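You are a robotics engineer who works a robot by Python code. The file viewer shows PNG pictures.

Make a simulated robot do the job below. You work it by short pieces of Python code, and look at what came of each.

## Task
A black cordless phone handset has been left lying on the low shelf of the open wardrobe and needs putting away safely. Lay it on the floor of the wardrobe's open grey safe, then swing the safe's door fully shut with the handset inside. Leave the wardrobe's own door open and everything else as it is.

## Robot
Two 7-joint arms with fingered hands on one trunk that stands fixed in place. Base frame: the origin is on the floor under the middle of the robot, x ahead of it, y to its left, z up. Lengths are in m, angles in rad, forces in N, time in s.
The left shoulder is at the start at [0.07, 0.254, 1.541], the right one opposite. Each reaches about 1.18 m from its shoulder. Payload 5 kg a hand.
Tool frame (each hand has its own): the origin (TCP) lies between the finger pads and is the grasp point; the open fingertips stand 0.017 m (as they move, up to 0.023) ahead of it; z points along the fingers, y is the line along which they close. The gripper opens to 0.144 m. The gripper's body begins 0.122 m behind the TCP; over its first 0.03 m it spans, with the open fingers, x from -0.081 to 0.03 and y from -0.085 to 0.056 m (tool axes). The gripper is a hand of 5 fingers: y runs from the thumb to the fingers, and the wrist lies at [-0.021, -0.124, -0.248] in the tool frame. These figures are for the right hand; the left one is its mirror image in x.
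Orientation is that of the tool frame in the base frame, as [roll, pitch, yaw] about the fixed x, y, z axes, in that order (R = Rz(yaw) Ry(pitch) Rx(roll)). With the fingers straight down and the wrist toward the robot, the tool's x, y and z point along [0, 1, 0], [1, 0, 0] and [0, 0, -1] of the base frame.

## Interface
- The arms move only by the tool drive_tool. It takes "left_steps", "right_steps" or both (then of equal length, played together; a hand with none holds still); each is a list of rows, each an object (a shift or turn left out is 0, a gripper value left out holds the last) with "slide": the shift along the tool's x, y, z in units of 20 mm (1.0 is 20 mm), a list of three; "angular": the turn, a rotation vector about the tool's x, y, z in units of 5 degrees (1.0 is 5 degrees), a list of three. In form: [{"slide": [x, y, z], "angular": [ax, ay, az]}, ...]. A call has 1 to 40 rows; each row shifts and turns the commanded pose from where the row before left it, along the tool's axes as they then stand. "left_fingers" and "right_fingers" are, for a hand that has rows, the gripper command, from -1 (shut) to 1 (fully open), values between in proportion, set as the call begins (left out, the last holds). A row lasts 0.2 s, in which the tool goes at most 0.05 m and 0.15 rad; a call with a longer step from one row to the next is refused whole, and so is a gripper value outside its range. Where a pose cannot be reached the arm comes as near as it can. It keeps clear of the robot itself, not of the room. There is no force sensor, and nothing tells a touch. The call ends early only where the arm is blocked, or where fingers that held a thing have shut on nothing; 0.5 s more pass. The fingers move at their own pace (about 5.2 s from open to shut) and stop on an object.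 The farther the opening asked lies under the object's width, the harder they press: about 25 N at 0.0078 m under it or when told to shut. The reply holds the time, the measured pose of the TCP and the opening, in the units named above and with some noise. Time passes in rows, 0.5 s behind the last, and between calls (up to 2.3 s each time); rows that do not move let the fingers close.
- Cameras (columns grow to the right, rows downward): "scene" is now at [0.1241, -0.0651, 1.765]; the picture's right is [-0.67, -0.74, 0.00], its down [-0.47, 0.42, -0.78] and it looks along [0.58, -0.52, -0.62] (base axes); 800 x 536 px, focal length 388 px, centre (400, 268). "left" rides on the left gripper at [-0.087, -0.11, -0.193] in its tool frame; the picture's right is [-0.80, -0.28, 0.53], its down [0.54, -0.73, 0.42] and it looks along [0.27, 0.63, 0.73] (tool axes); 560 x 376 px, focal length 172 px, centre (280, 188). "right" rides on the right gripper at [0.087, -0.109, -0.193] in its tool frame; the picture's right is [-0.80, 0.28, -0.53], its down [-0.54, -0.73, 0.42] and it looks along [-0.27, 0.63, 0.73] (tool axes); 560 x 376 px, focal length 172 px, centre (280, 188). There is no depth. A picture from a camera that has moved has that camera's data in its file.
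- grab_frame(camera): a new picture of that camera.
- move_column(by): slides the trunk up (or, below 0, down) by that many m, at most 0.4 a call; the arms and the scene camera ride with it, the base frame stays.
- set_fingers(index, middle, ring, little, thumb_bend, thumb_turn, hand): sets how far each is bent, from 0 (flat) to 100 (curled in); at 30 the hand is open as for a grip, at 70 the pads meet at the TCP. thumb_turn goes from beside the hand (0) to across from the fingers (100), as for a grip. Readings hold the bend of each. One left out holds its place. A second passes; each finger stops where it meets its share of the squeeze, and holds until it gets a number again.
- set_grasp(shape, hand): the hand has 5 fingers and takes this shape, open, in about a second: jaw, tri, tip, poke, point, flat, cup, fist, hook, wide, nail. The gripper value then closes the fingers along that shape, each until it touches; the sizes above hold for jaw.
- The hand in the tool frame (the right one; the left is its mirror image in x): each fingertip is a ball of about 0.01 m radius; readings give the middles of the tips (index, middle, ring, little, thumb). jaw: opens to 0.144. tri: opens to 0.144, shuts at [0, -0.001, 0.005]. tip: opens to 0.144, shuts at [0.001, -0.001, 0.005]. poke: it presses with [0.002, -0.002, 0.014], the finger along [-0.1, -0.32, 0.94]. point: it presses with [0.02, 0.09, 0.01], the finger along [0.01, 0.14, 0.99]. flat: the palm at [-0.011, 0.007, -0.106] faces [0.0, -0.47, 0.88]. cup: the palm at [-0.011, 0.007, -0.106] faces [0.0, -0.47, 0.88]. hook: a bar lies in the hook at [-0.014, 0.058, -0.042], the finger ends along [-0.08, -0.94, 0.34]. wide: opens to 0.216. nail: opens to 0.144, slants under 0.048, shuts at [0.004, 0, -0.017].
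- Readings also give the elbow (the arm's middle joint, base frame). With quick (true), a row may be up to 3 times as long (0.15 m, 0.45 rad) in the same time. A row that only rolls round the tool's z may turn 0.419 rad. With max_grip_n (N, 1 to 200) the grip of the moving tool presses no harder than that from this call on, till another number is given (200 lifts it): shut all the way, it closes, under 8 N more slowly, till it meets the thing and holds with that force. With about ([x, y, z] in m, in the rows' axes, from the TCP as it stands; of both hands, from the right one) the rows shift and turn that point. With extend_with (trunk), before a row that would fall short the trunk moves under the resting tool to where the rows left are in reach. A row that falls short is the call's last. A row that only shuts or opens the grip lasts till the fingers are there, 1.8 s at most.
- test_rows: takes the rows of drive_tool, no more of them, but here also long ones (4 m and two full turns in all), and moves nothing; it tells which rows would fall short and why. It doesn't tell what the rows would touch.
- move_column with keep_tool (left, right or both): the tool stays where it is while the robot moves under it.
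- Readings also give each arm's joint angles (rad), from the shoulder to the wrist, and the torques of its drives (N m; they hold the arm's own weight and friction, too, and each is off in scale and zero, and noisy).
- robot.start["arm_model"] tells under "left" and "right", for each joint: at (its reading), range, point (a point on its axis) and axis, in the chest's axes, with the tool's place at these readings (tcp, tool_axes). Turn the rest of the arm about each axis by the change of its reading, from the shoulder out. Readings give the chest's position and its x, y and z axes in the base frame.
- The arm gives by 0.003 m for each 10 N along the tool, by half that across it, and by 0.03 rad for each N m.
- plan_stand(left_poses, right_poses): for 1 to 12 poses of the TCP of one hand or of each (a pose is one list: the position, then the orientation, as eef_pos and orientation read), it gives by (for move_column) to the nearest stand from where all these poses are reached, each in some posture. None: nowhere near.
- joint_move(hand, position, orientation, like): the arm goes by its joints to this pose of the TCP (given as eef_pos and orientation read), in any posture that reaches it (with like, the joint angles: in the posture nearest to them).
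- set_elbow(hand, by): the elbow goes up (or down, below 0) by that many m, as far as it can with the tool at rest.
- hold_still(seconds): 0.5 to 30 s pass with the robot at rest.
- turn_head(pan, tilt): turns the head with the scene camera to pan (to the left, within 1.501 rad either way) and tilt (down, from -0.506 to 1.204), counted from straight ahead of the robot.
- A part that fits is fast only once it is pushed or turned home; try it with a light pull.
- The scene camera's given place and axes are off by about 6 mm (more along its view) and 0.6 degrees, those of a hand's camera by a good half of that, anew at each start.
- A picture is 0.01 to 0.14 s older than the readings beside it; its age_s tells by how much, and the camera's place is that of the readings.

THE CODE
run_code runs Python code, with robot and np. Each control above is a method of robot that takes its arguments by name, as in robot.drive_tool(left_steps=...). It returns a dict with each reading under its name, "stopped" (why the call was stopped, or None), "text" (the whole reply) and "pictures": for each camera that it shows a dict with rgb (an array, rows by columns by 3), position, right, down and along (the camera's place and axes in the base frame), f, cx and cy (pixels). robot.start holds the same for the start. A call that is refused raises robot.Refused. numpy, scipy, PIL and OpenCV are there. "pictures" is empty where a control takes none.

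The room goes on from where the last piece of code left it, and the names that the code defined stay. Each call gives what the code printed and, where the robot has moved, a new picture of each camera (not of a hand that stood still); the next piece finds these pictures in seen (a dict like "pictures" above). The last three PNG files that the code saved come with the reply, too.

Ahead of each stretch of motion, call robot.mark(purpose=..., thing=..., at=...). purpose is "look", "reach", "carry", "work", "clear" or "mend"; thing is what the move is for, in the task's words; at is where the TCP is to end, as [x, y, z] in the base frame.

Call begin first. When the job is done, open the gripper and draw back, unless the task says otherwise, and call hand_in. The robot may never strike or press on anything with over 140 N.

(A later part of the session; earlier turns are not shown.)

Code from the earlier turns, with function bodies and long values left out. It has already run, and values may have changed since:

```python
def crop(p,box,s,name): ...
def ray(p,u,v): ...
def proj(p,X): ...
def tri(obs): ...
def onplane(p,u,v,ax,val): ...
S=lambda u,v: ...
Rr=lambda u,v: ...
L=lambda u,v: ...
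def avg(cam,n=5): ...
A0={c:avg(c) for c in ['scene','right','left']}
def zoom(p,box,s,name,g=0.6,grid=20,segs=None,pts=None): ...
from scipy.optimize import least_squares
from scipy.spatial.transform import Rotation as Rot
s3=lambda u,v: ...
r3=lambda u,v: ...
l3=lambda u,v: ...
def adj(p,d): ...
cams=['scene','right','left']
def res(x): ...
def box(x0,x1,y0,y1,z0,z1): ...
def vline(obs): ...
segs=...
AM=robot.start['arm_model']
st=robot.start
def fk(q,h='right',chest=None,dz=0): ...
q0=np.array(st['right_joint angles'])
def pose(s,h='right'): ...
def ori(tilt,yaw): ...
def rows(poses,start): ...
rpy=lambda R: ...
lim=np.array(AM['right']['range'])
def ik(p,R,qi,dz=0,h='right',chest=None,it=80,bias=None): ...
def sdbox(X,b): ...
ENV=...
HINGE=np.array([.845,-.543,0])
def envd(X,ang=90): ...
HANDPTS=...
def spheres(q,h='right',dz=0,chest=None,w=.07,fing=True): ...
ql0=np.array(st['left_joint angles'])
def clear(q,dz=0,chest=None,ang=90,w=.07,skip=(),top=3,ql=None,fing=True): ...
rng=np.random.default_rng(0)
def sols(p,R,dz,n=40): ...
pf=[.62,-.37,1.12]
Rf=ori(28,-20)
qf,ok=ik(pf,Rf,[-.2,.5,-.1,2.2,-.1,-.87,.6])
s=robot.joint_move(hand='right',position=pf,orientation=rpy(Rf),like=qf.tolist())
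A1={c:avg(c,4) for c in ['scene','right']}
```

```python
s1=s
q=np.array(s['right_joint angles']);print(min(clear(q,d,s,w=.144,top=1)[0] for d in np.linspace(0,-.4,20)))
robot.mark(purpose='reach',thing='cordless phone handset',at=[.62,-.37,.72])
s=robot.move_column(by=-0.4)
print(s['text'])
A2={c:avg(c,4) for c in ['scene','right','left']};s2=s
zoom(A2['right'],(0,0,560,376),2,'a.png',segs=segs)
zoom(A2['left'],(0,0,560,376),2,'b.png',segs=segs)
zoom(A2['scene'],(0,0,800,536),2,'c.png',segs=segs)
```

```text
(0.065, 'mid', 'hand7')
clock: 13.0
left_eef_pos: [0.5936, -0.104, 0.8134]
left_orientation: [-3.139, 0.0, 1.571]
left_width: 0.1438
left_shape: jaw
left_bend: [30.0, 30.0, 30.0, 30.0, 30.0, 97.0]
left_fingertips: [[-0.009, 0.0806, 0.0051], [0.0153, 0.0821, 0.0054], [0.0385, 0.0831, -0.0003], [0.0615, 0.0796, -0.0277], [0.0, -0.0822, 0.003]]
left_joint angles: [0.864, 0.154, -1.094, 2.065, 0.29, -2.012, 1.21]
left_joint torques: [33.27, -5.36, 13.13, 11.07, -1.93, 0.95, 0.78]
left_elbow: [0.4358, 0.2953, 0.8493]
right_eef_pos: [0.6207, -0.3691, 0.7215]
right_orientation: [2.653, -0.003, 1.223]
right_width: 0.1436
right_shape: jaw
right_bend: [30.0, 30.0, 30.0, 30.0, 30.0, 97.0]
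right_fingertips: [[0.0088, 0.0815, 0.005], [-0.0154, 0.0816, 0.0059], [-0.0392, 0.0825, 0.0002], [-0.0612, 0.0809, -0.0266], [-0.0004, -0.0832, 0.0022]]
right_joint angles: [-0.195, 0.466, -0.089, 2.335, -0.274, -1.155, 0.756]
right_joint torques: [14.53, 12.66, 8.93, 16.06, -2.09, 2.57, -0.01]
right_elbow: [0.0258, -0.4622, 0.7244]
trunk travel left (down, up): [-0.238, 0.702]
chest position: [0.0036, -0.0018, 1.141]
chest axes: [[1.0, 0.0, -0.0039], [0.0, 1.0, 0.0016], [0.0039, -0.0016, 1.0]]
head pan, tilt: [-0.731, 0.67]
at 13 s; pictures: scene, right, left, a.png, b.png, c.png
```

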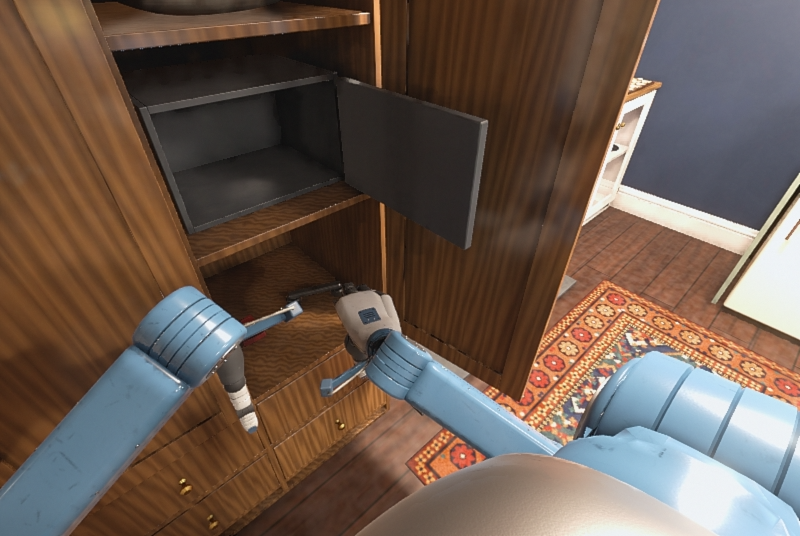

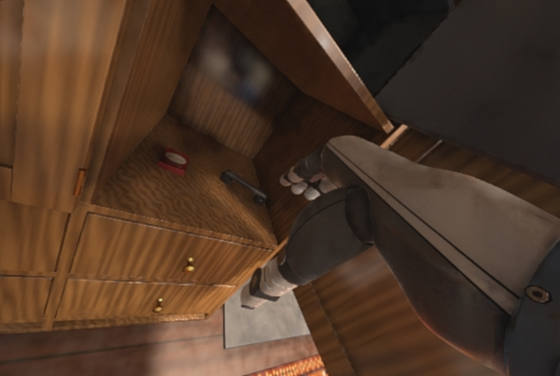

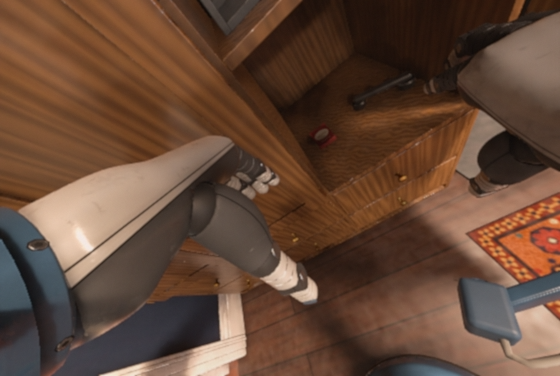

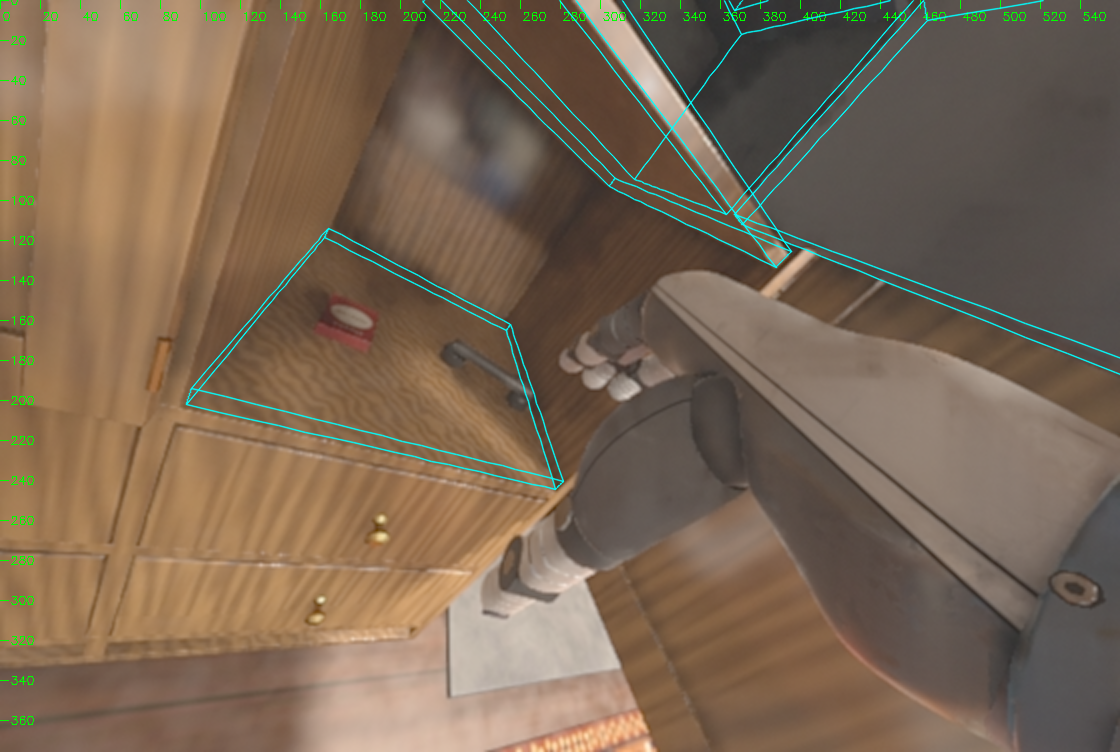

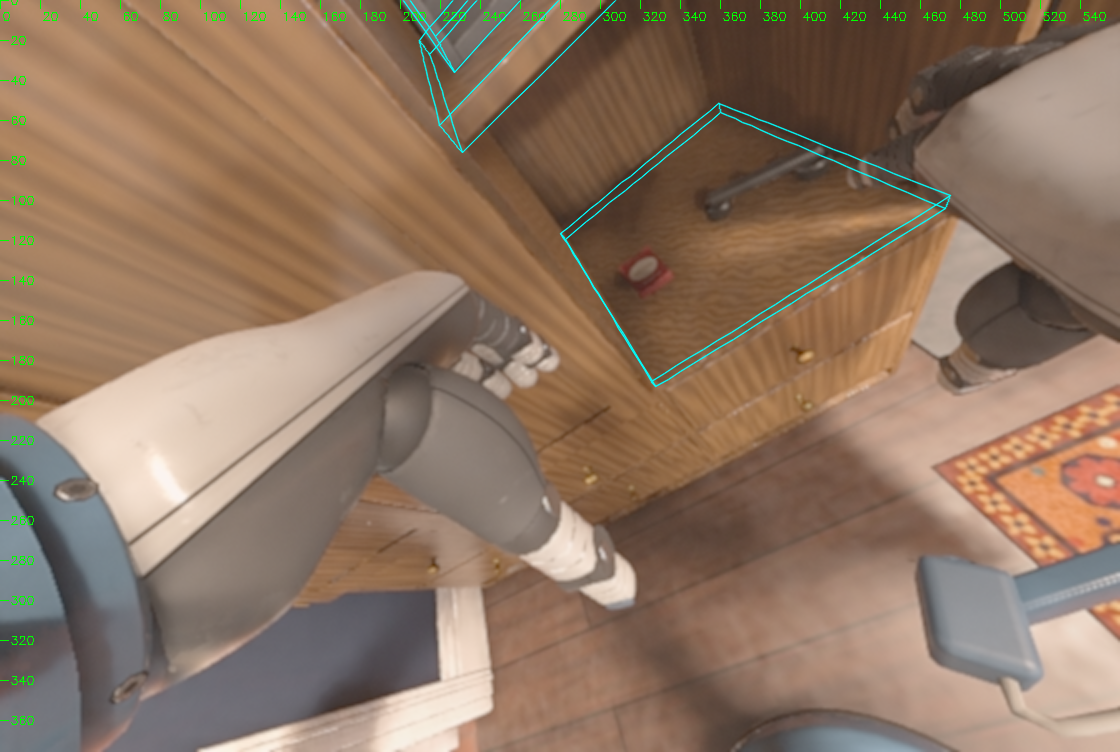

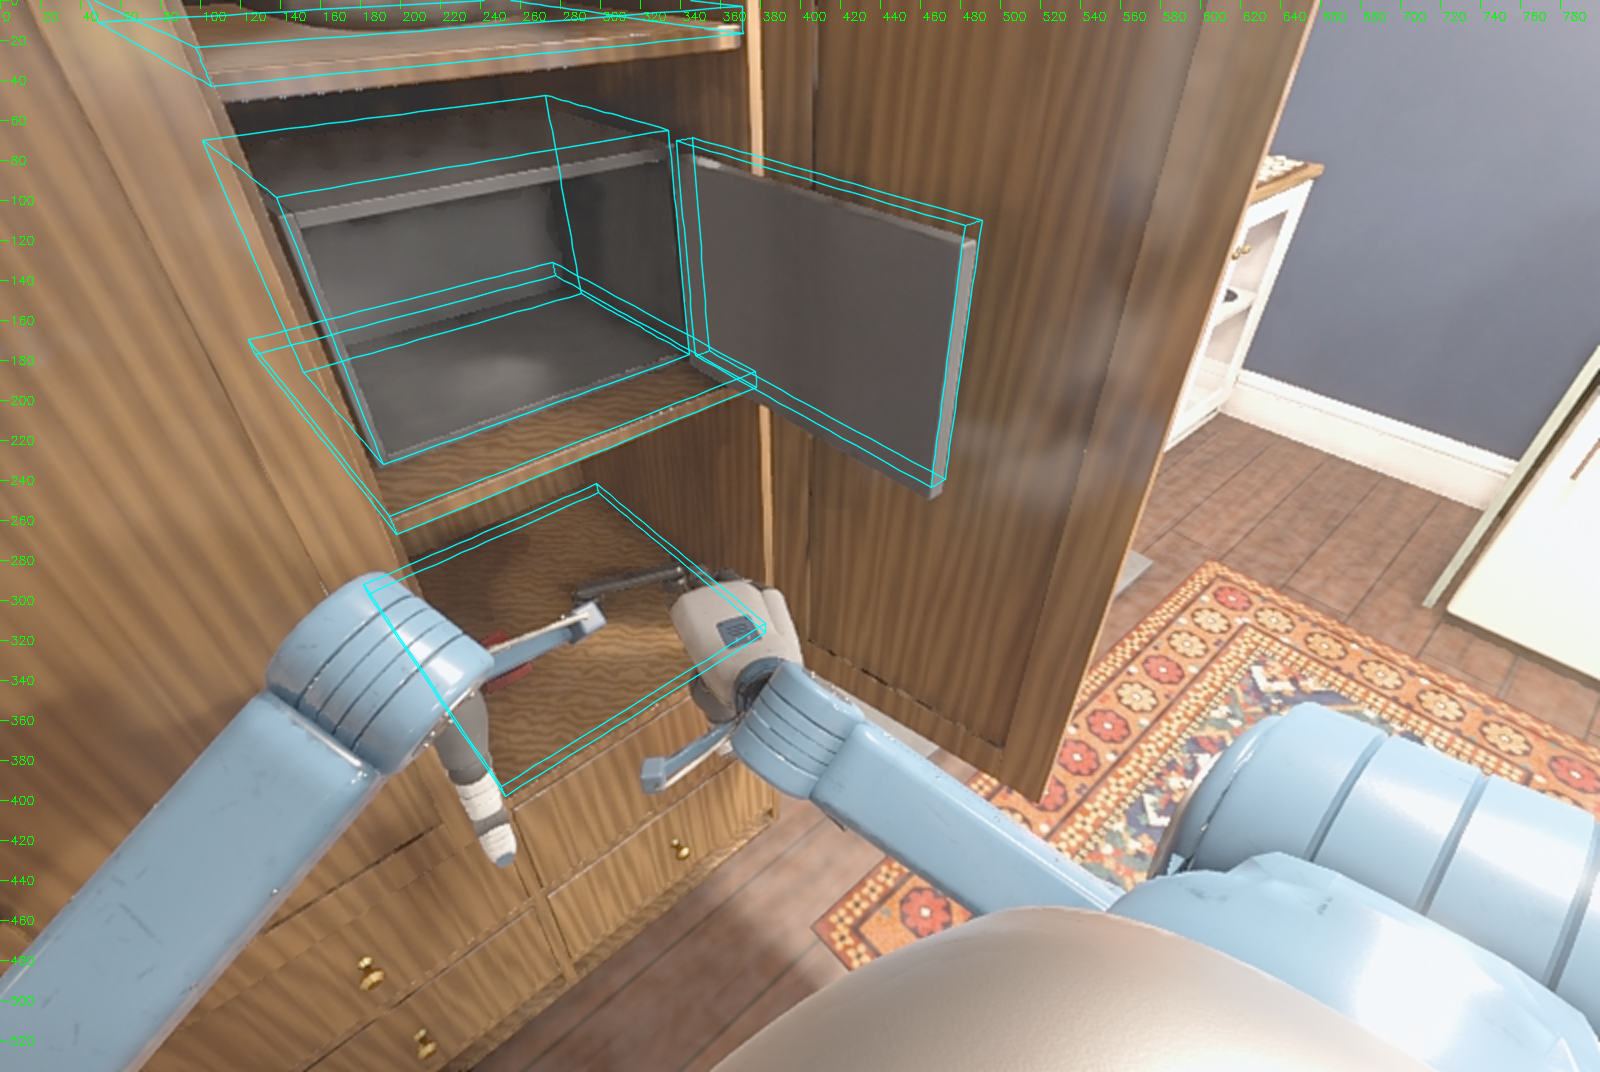

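```python
zoom(A2['scene'],(100,0,500,280),4,'a.png',grid=0)
zoom(A1['right'],(80,30,400,376),4,'b.png',grid=0)
zoom(A2['right'],(70,100,330,360),5,'c.png',grid=0)
```

```text
at 13 s; pictures: a.png, b.png, c.png
```

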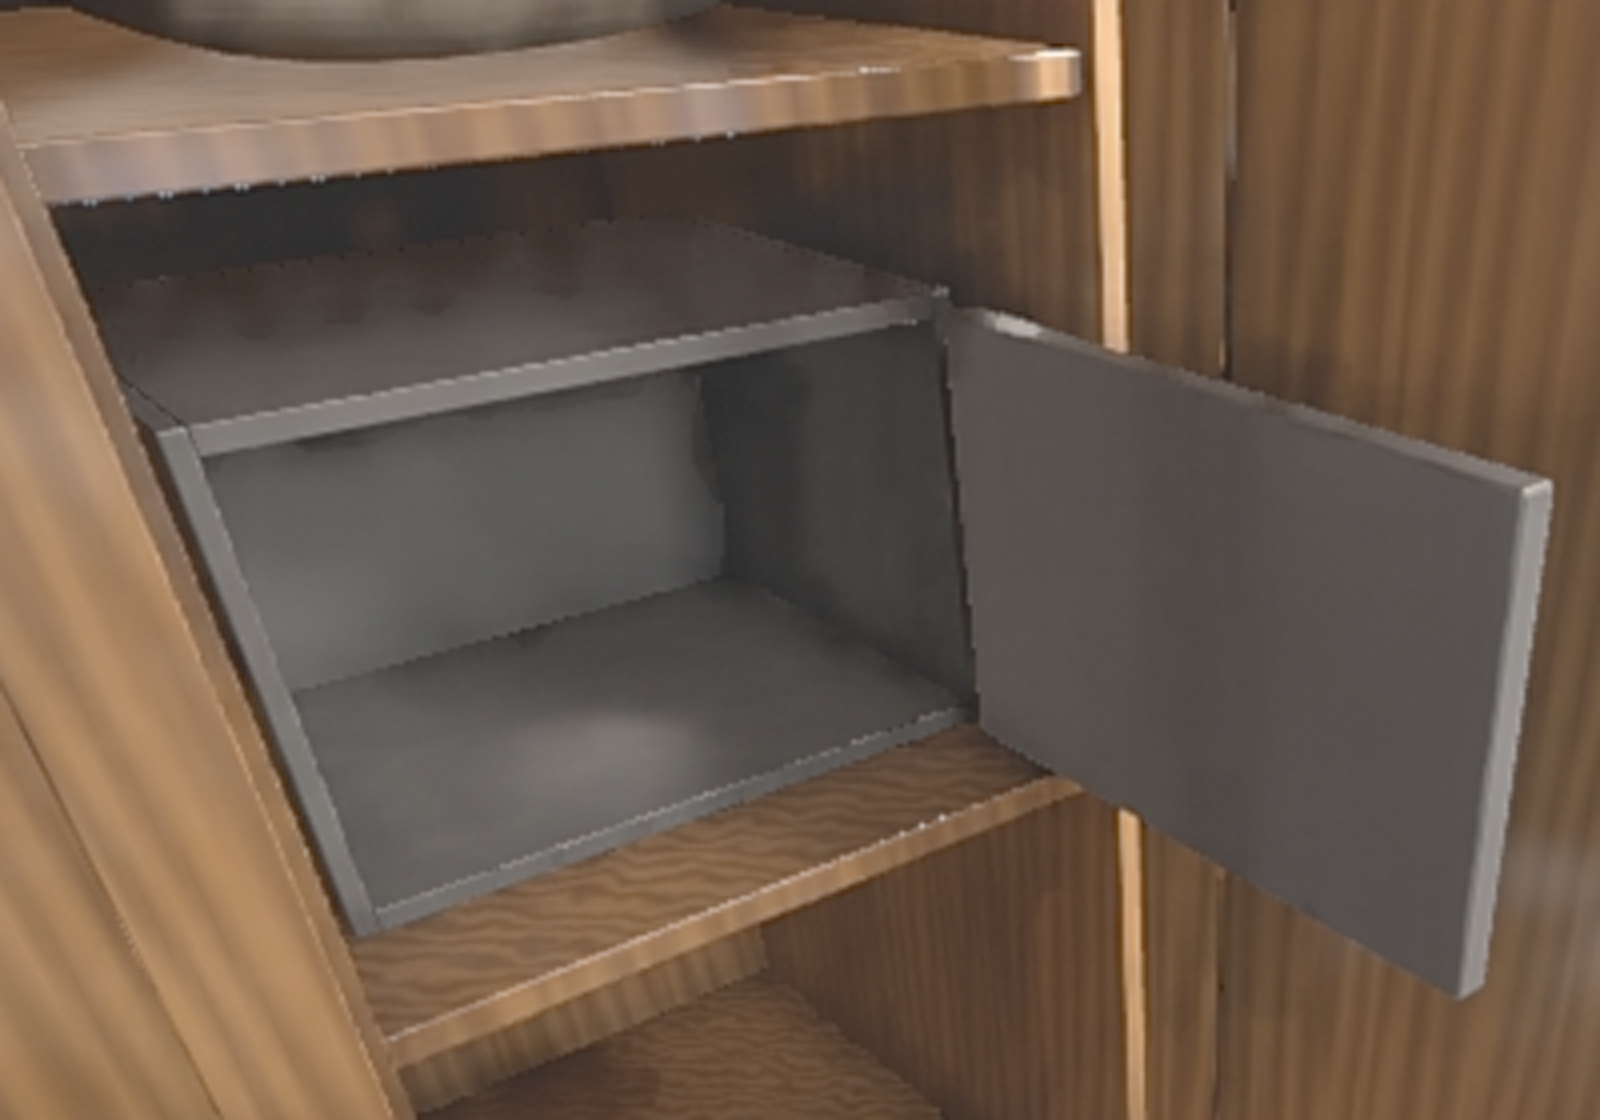

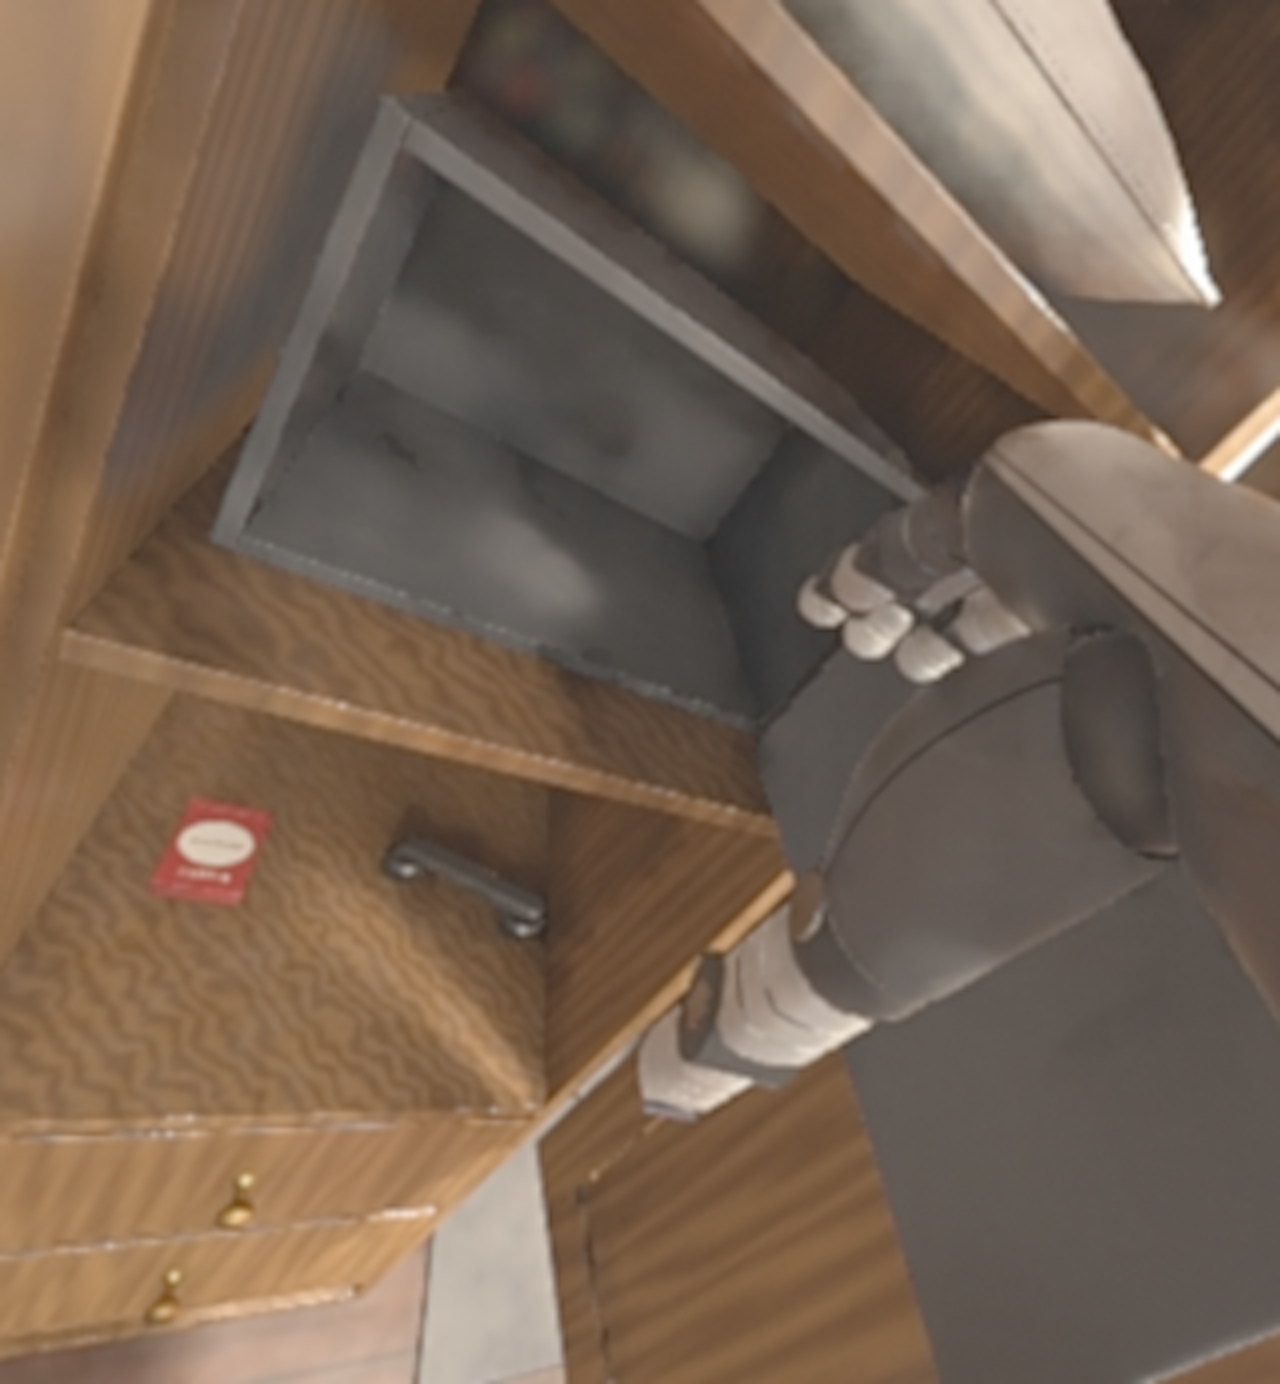

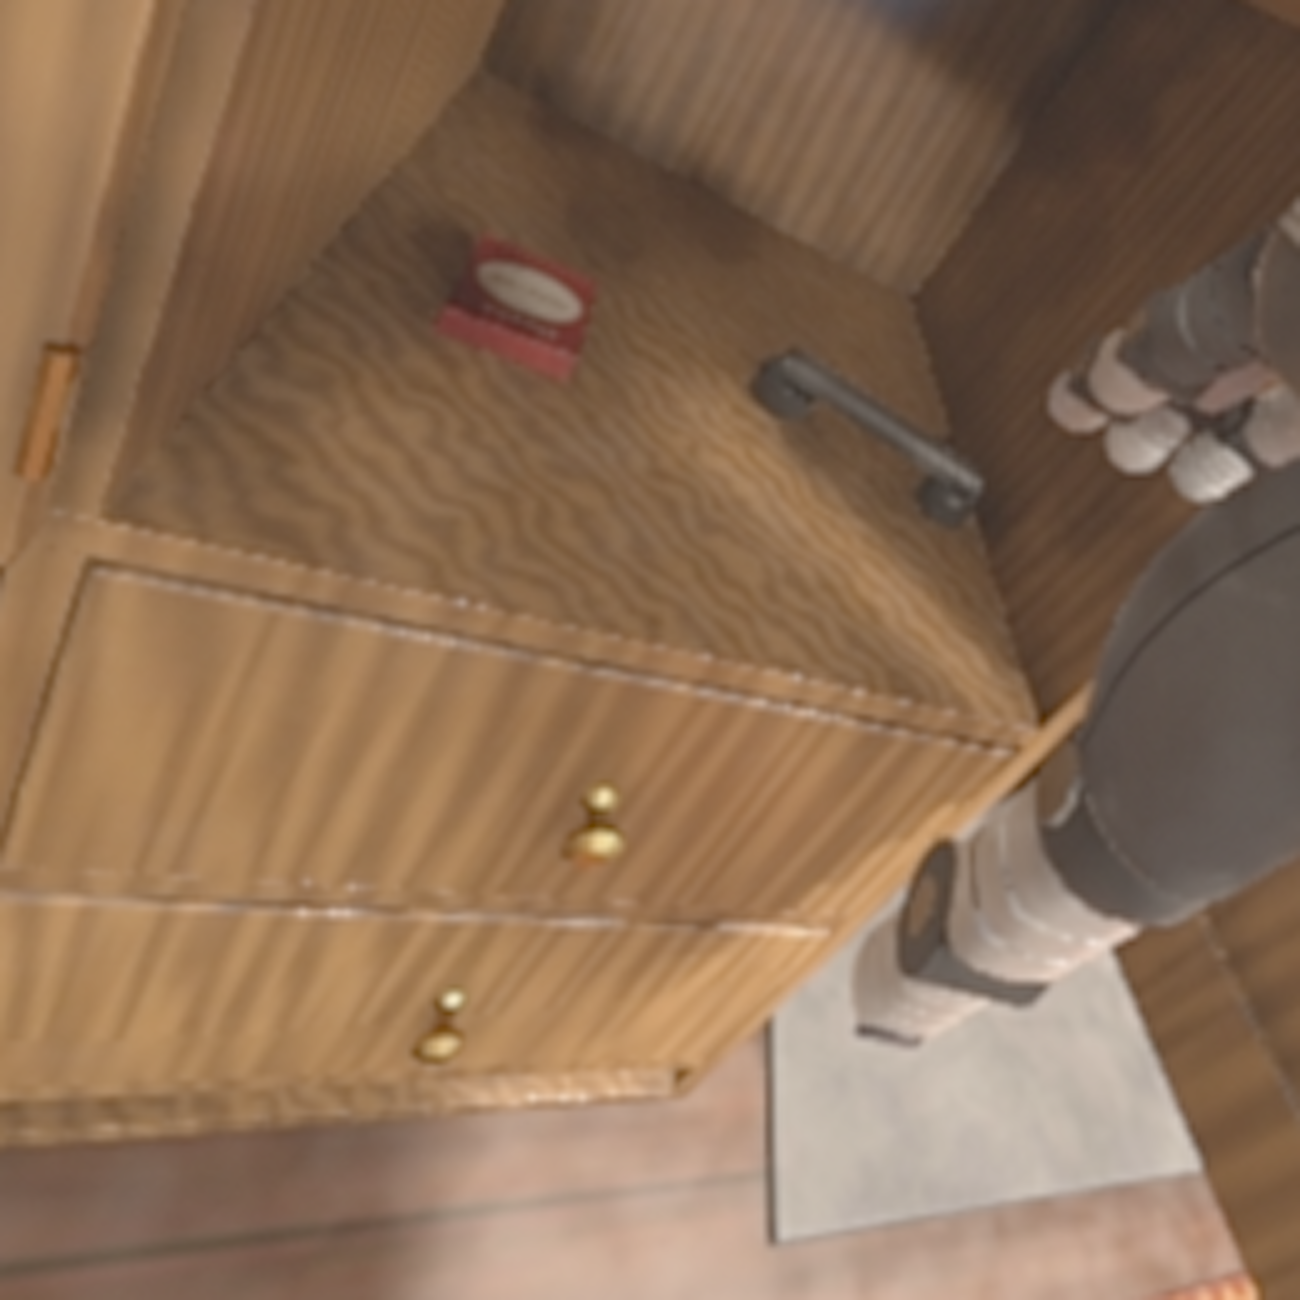

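```python
zoom(A2['left'],(190,0,560,270),4,'a.png',grid=0)
zoom(A2['scene'],(160,260,640,536),3,'b.png',grid=0)
```

```text
at 13 s; pictures: a.png, b.png
```

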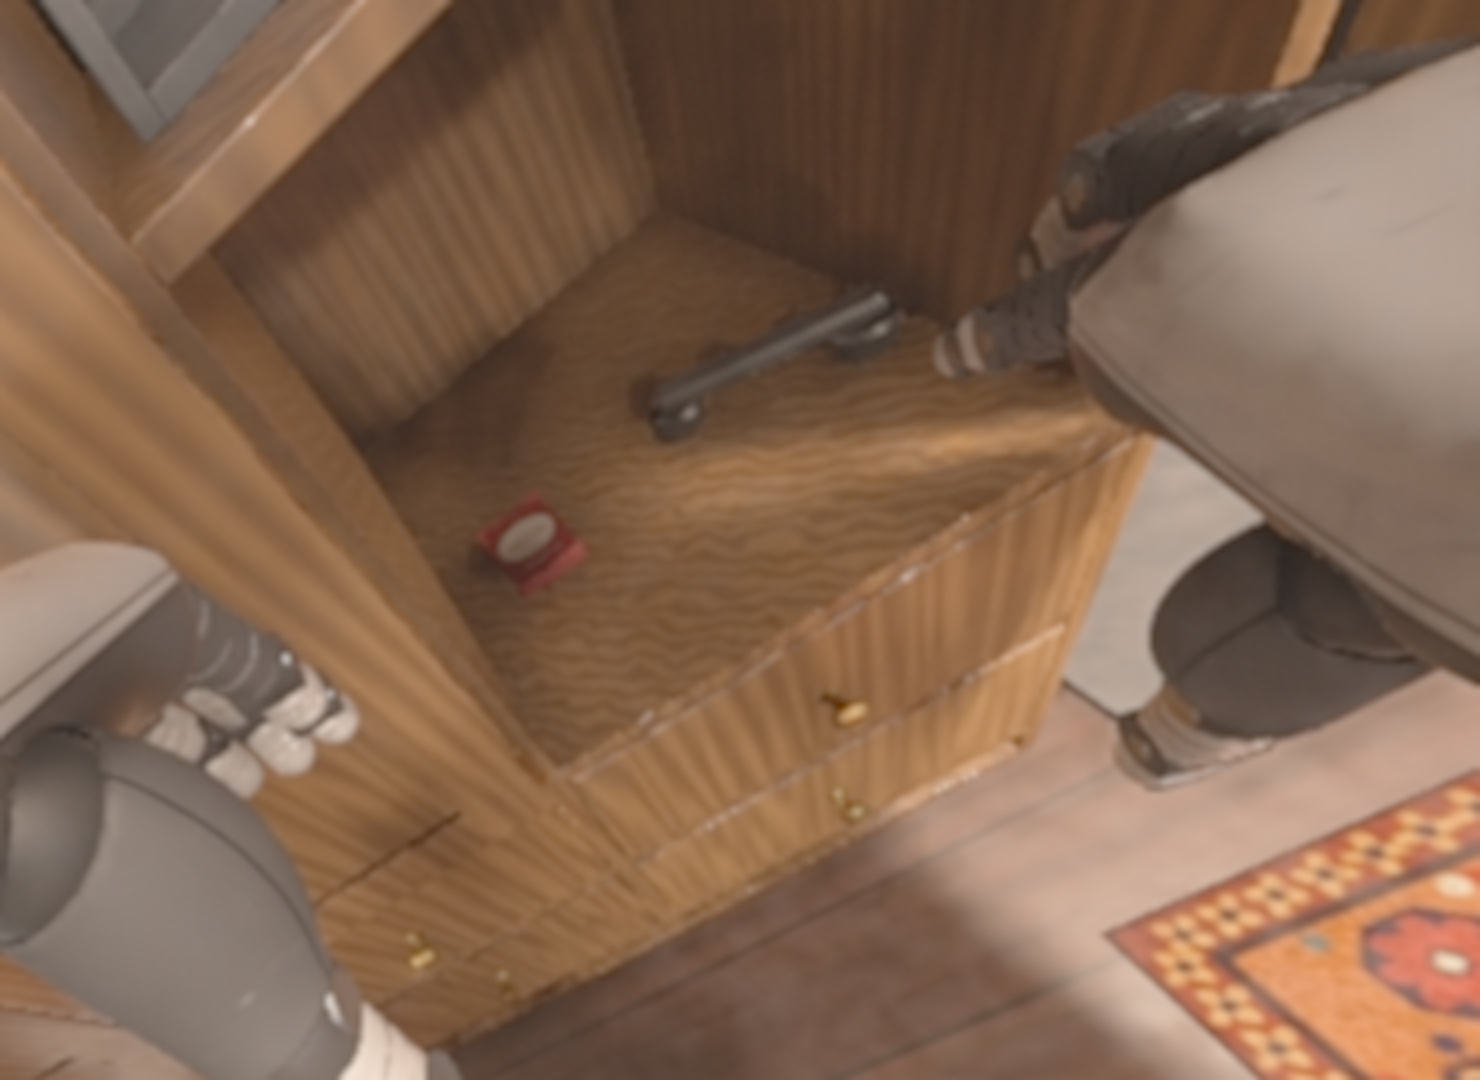

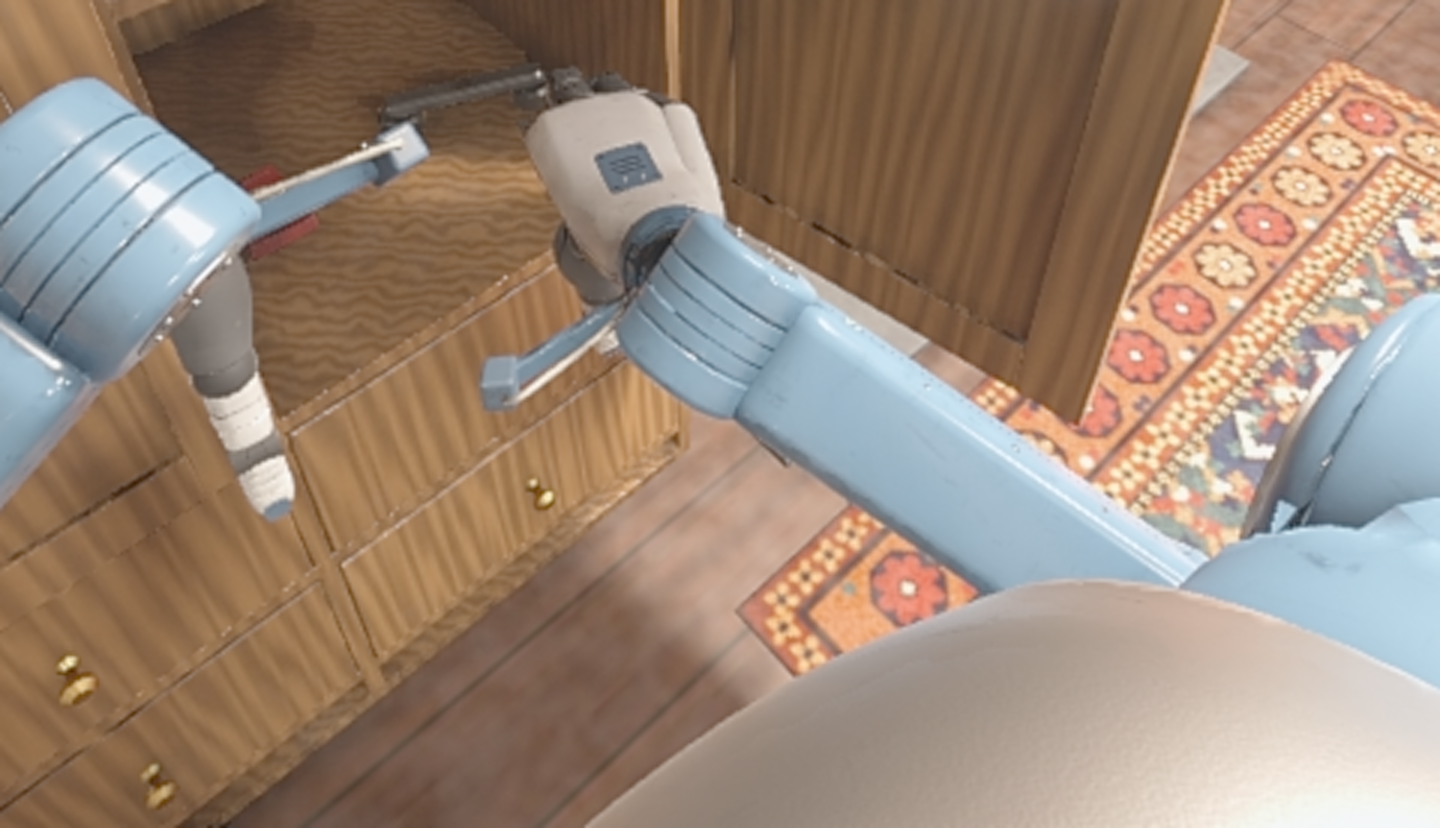

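```python
V={'s0':('scene',A0['scene']),'r0':('right',A0['right']),'l0':('left',A0['left']),'r1':('right',A1['right']),'s2':('scene',A2['scene']),'r2':('right',A2['right']),'l2':('left',A2['left'])}
mk=lambda k,x,y,s:(lambda u,v:(k,x+u/s,y+v/s))
s0=mk('s0',180,180,3);r0=mk('r0',100,0,3);l0=mk('l0',140,0,3);sa=mk('s2',100,0,4);sb=mk('s2',160,260,3);r1=mk('r1',80,30,4);r2=mk('r2',70,100,5);l2=mk('l2',190,0,4)
par=dict(yaw=0,sx=.857,sxb=1.12,yLo=-.182,yLi=-.194,yRi=-.53,yRo=-.542,zb=.955,zf=.967,zc=1.178,zt=1.19,wx=.76,wxb=1.27,wyL=-.157,wyR=-.571,zlow=.53,mx=.767,zmb=.935,zut=1.3,zub=1.28,dx=.472,dy=-.54,dzb=.95,dzt=1.185,hx=.84,hy=-.535,kx=.738,ky=-.365,k1=.41,k2=.19,dxo=.472,dyo=-.556)
MP=[(('sx','yLo','zt'),[s0(101,347),r0(374,97),l0(421,327),sa(156,431),r1(386,96)]),
(('sx','yLi','zc'),[s0(119,353),r0(377,122),sa(201,458),r1(405,148)]),
(('sx','yLo','zb'),[r0(319,305),l0(534,489),sa(358,936),r1(212,541),l2(148,143)]),
(('sx','yLi','zf'),[sa(375,911),r1(242,535),l2(149,94)]),
(('sx','yRo','zt'),[s0(513,166),sa(947,290)]),
(('sx','yRi','zf'),[sa(958,707),r1(748,720)]),
(('sxb','yRi','zf'),[sa(725,574),r1(704,541),r0(598,373),l0(680,178)]),
(('sxb','yLi','zf'),[r1(361,368),r0(428,232)]),
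(('wx','wyL','zlow'),[r2(104,518),l2(556,767),sb(281,420)]),
(('wx','wyR','zlow'),[r2(1038,731),r1(545,1101)]),
(('wxb','wyR','zlow'),[r2(914,293),l2(657,208),sa(768,972)]),
(('wxb','wyL','zlow'),[r2(482,68)]),
(('mx','wyL','zb'),[r1(66,629),l2(131,240)]),(('mx','wyL','zmb'),[r1(59,657),l2(168,286)]),
(('mx','wyR','zut'),[sa(1080,52),s0(590,83),r0(779,349)]),(('mx','wyR','zub'),[sa(1080,96)]),
(('dx','dy','dzb'),[s0(802,602),r0(428,742),sa(1458,1000)]),(('dx','dy','dzt'),[s0(828,402),r0(571,682),sa(1523,489)]),
(('dxo','dyo','dzb'),[sa(1483,987),s0(817,593),r0(441,751)]),(('dxo','dyo','dzt'),[sa(1553,480),s0(844,395)]),
(('hx','hy','dzb'),[sa(980,727),s0(528,372),l0(887,272),r1(760,747)]),(('hx','hy','dzt'),[sa(945,310)]),
(('kx','ky','k1'),[s0(498,820),r0(306,617),l0(792,646),r1(236,1214),r2(594,846),l2(849,713)]),
(('kx','ky','k2'),[s0(512,902),r0(290,651),r1(163,1310),r2(438,1046),sb(543,499),l2(853,812)]),
]
FP={'mat':[s0(718,852),r0(369,756),l0(978,664),r2(775,1241)],'rug':[r0(287,760),l0(927,748),l2(1104,935),sb(737,610)],
'f1':[r0(321,837),l0(1093,770),l2(1449,962),sb(908,587)],
'card':[s0(283,679),r0(336,466),l0(624,548),r1(216,843),r2(529,292),l2(526,537)],
'panel':[s0(240,926),r0(165,483),l0(606,703),l2(459,814),sb(187,457)],'wpanel':[s0(672,663),l0(1006,556),sb(731,179),r1(584,1188)],
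'wpanel2':[s0(902,822),sb(1025,343)],'wcorner':[r0(340,918),sb(1079,425)],
'pilR':[('s0',355,179),r0(834,232),r1(1218,301)],
'hsL':[s0(394,596),r1(403,865),r2(785,395),l2(677,418)],'hsR':[s0(503,566),r1(523,921),r2(946,502),l2(862,335)],
}
FP['f1']=[l0(1093,770),l2(1449,962),sb(908,587)]
def adjc(p,d):
    B=np.array([p['right'],p['down'],p['along']]).T
    return adj(p,np.r_[B@d[:3],B@d[3:]])
def BA():
    global CV,PAR,PT,MOUNT
    pn=list(par);fn=list(FP);vn=list(V)
    X0=np.array([tri([(V[c][1],u,v) for c,u,v in FP[n]])[0] for n in fn])
    sg={'scene':[.004,.004,.007,.007,.007,.007],'right':[.002,.002,.004,.004,.004,.004],'left':[.002,.002,.004,.004,.004,.004]}
    def un(x):
        M={c:x[6*i:6*i+6] for i,c in enumerate(cams)};e=x[18:18+6*len(vn)].reshape(-1,6);k=18+6*len(vn)
        return M,e,{v:adjc(V[v][1],M[V[v][0]]+e[i]) for i,v in enumerate(vn)},dict(zip(pn,x[k:k+len(pn)])),dict(zip(fn,x[k+len(pn):].reshape(-1,3)))
    def res(x,pr=False):
        M,e,C,P,X=un(x);r=[]
        for c in cams:r+=list(M[c]/sg[c])
        r+=list((e/[.0007,.0007,.0007,.001,.001,.001]).ravel())
        c_,s_=np.cos(P['yaw']),np.sin(P['yaw']);Rz=np.array([[c_,-s_,0],[s_,c_,0],[0,0,1]]);O=np.array([.85,-.36,0])
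        for key,Xw,obs in[(k,O+Rz@(np.array([P[a] for a in k])-O),o) for k,o in MP]+[(n,X[n],FP[n]) for n in fn]:
            rr=[proj(C[c],Xw)-[u,v] for c,u,v in obs]
            if pr and np.abs(rr).max()>1.2:print('  big',key,np.round(rr,1).tolist())
            r+=list(np.ravel(rr)/.5)
        for n in['mat','rug','f1']:r.append((X[n][2]-.006)/.005)
        return np.array(r)
    o=least_squares(res,np.r_[np.zeros(18+6*len(vn)),list(par.values()),X0.ravel()],loss='soft_l1')
    res(o.x,True);MOUNT,e,CV,PAR,PT=un(o.x)
    print(MOUNT,np.sqrt(np.mean(o.fun**2)));print({k:round(float(v),4) for k,v in PAR.items()});print(PT)
BA()
print(proj(CV['r2'],pose(s2)[0]+np.array(s2['right_fingertips'])@pose(s2)[1].T)*5-[350,500])
```

```text
big ('sx', 'yRo', 'zt') [[-0.1, -1.8], [-0.1, 0.1]]
  big ('sxb', 'yRi', 'zf') [[0.3, 0.4], [-1.2, 0.3], [-0.6, 0.0], [-0.2, -0.6]]
  big ('wx', 'wyR', 'zlow') [[-0.0, -0.1], [-0.5, 1.2]]
  big ('hx', 'hy', 'dzb') [[0.4, 0.6], [0.4, -0.5], [0.1, -0.1], [-1.3, 0.0]]
  big panel [[0.1, 0.2], [0.7, 0.6], [0.2, 0.1], [0.1, 0.4], [-1.4, -0.5]]
{'scene': array([ 0.0005, -0.0012, -0.0111,  0.0031,  0.004 , -0.0003]), 'right': array([-0.0002, -0.0006,  0.006 , -0.0084, -0.0039, -0.0067]), 'left': array([ 0.0005,  0.0052,  0.0001,  0.0008, -0.0035,  0.0025])} 0.7551695432556196
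{'yaw': -0.0044, 'sx': 0.8641, 'sxb': 1.1501, 'yLo': -0.1796, 'yLi': -0.1908, 'yRi': -0.536, 'yRo': -0.5553, 'zb': 0.9504, 'zf': 0.9606, 'zc': 1.176, 'zt': 1.1888, 'wx': 0.7653, 'wxb': 1.3118, 'wyL': -0.1586, 'wyR': -0.5769, 'zlow': 0.5185, 'mx': 0.7729, 'zmb': 0.933, 'zut': 1.2985, 'zub': 1.2814, 'dx': 0.4689, 'dy': -0.5402, 'dzb': 0.9541, 'dzt': 1.1861, 'hx': 0.8409, 'hy': -0.5369, 'kx': 0.7351, 'ky': -0.3672, 'k1': 0.4059, 'k2': 0.1858, 'dxo': 0.4672, 'dyo': -0.5555}
{'mat': array([ 0.6604, -0.6737,  0.0041]), 'rug': array([ 0.5675, -0.5012,  0.0054]), 'f1': array([ 0.4517, -0.6671,  0.0082]), 'card': array([ 0.9816, -0.2468,  0.5377]), 'panel': array([ 0.7413, -0.0842,  0.5764]), 'wpanel': array([ 0.6775, -0.5866,  0.5739]), 'wpanel2': array([ 0.3792, -0.6368,  0.5774]), 'wcorner': array([ 0.3242, -0.6558,  0.5039]), 'pilR': array([ 0.8121, -0.5467,  1.3691]), 'hsL': array([ 0.9967, -0.4096,  0.5313]), 'hsR': array([ 0.9484, -0.5405,  0.5285])}
[[1087.4555  390.5477]
 [1142.7457  432.2344]
 [1207.7726  461.8526]
 [1314.2987  469.4094]
 [ 920.5295  961.6281]]
at 13 s; pictures: none, as the robot has not moved
```

```python
ENV.update({'low':(.76,1.3,-.59,-.14,0,.52),'mid':(.768,1.3,-.576,-.157,.933,.952),'up':(.768,1.3,-.576,-.157,1.281,1.3),'rwall':(.76,1.3,-.595,-.575,0,2),
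'sfloor':(.86,1.16,-.55,-.18,.95,.962),'stop':(.86,1.16,-.55,-.18,1.176,1.19),'sL':(.86,1.16,-.191,-.18,.95,1.19),'sR':(.86,1.16,-.55,-.536,.95,1.19),'sB':(1.14,1.16,-.55,-.18,.95,1.19)})
from scipy.spatial.transform import Slerp
from math import comb
def bez(ctrl,R0,R1,n,ease=True,rspan=(0,1)):
    c=np.array(ctrl,float);k=len(c)-1;t=np.linspace(0,1,400)
    B=sum(comb(k,i)*((1-t)**(k-i)*t**i)[:,None]*c[i] for i in range(k+1))
    L_=np.r_[0,np.cumsum(np.linalg.norm(np.diff(B,axis=0),axis=1))];L_/=L_[-1]
    w=np.ones(n)
    if ease and n>=4: w[[0,-1]]=.4;w[[1,-2]]=.8
    u=np.cumsum(w)/w.sum();sl=Slerp([0,1],Rot.from_matrix([R0,R1]))
    return [(np.array([np.interp(a,L_,B[:,j]) for j in range(3)]),sl(np.clip((a-rspan[0])/(rspan[1]-rspan[0]),0,1)).as_matrix()) for a in u]
def sim(path,s,**kw):
    q=np.array(s['right_joint angles']);o=[]
    for i,(p,R) in enumerate(path):
        q,ok=ik(p,R,q,chest=s);o.append((clear(q,0,s,top=1,**kw)[0],i,ok))
    print('sim',sorted(o)[:3],all(a[2] for a in o),q.round(2),fk(q,chest=s)[2][3]);return q
def show(s):
    print({k:s[k] for k in['stopped','clock','right_eef_pos','right_orientation','right_width','right_bend','right_fingertips','right_joint angles','right_joint torques','right_elbow','chest position']})
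p,R=pose(s);Rg=ori(28,-20)
path=bez([p,[.88,-.445,.70],[.968,-.465,.615]],R,Rg,14)
sim(path,s);print(robot.test_rows(right_steps=rows(path,(p,R)))['text'])
```

```text
sim [((0.028, 'rwall', 'hand12'), 13, True), ((0.03, 'rwall', 'hand12'), 12, True), ((0.035, 'rwall', 'hand12'), 11, True)] True [ 0.52  0.37 -0.22  1.18 -0.2  -0.64  0.71] [ 0.3147 -0.4154  0.7776]
every row is in reach
right fingertips at the last pose, as now bent (base frame): [[1.04, -0.483, 0.647], [1.032, -0.507, 0.647], [1.023, -0.528, 0.652], [1.001, -0.544, 0.675], [0.9, -0.442, 0.572]]
at 13 s; pictures: scene
```

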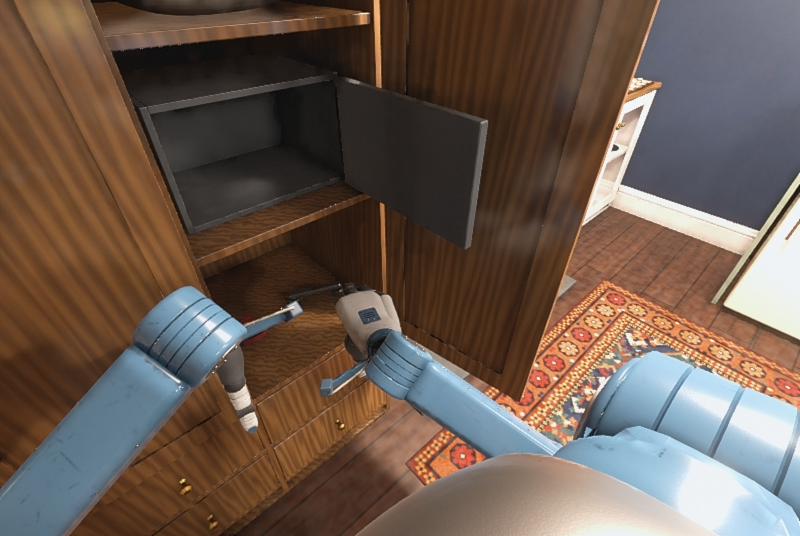

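```python
robot.mark(purpose='reach',thing='cordless phone handset',at=path[-1][0].tolist())
s=robot.drive_tool(right_steps=rows(path,(p,R)),right_fingers=-0.12);show(s);s3_=s
A3={c:avg(c,4) for c in ['scene','right','left']}
C3={c:adjc(A3[c],MOUNT[c]) for c in A3}
def hsmodel(c,yaw,z0,L=.18,W=.028,zb=.018,zt=.036,dd=.07,rd=.02,R=None):
    Rz=Rot.from_euler('z',yaw,degrees=True).as_matrix() if R is None else R;O=np.array([c[0],c[1],z0])
    sg=box(-W/2,W/2,-L/2,L/2,zb,zt)
    for y in(-dd,dd):
        a=np.linspace(0,2*np.pi,13);P=np.c_[rd*np.cos(a),y+rd*np.sin(a),0*a];sg+=[(P[i],P[i+1]) for i in range(12)]
    return [(O+Rz@a,O+Rz@b) for a,b in sg]
tips=lambda s:pose(s)[0]+np.array(s['right_fingertips'])@pose(s)[1].T
hm=hsmodel([.9725,-.475],-20.2,.519)
zoom(C3['right'],(150,130,330,290),7,'a.png',pts=tips(s),grid=0)
zoom(C3['right'],(150,130,330,290),7,'b.png',segs=hm,grid=0)
zoom(C3['left'],(320,20,460,140),8,'c.png',segs=hm,pts=tips(s),grid=0)
```

```text
{'stopped': None, 'clock': 16.9, 'right_eef_pos': [0.9671, -0.467, 0.6142], 'right_orientation': [2.653, -0.003, 1.223], 'right_width': 0.0637, 'right_bend': [53.0, 52.0, 52.0, 52.0, 52.0, 100.0], 'right_fingertips': [[0.0078, 0.0412, 0.0057], [-0.0156, 0.0425, 0.0057], [-0.039, 0.0426, 0.0001], [-0.0594, 0.0452, -0.0167], [0.0003, -0.0426, 0.0041]], 'right_joint angles': [0.496, 0.379, -0.215, 1.218, -0.194, -0.653, 0.705], 'right_joint torques': [41.69, 14.28, 8.72, 18.43, -1.32, 2.77, -0.11], 'right_elbow': [0.3072, -0.421, 0.772], 'chest position': [0.0074, -0.0026, 1.141]}
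at 17 s; pictures: scene, right, a.png, b.png, c.png
```

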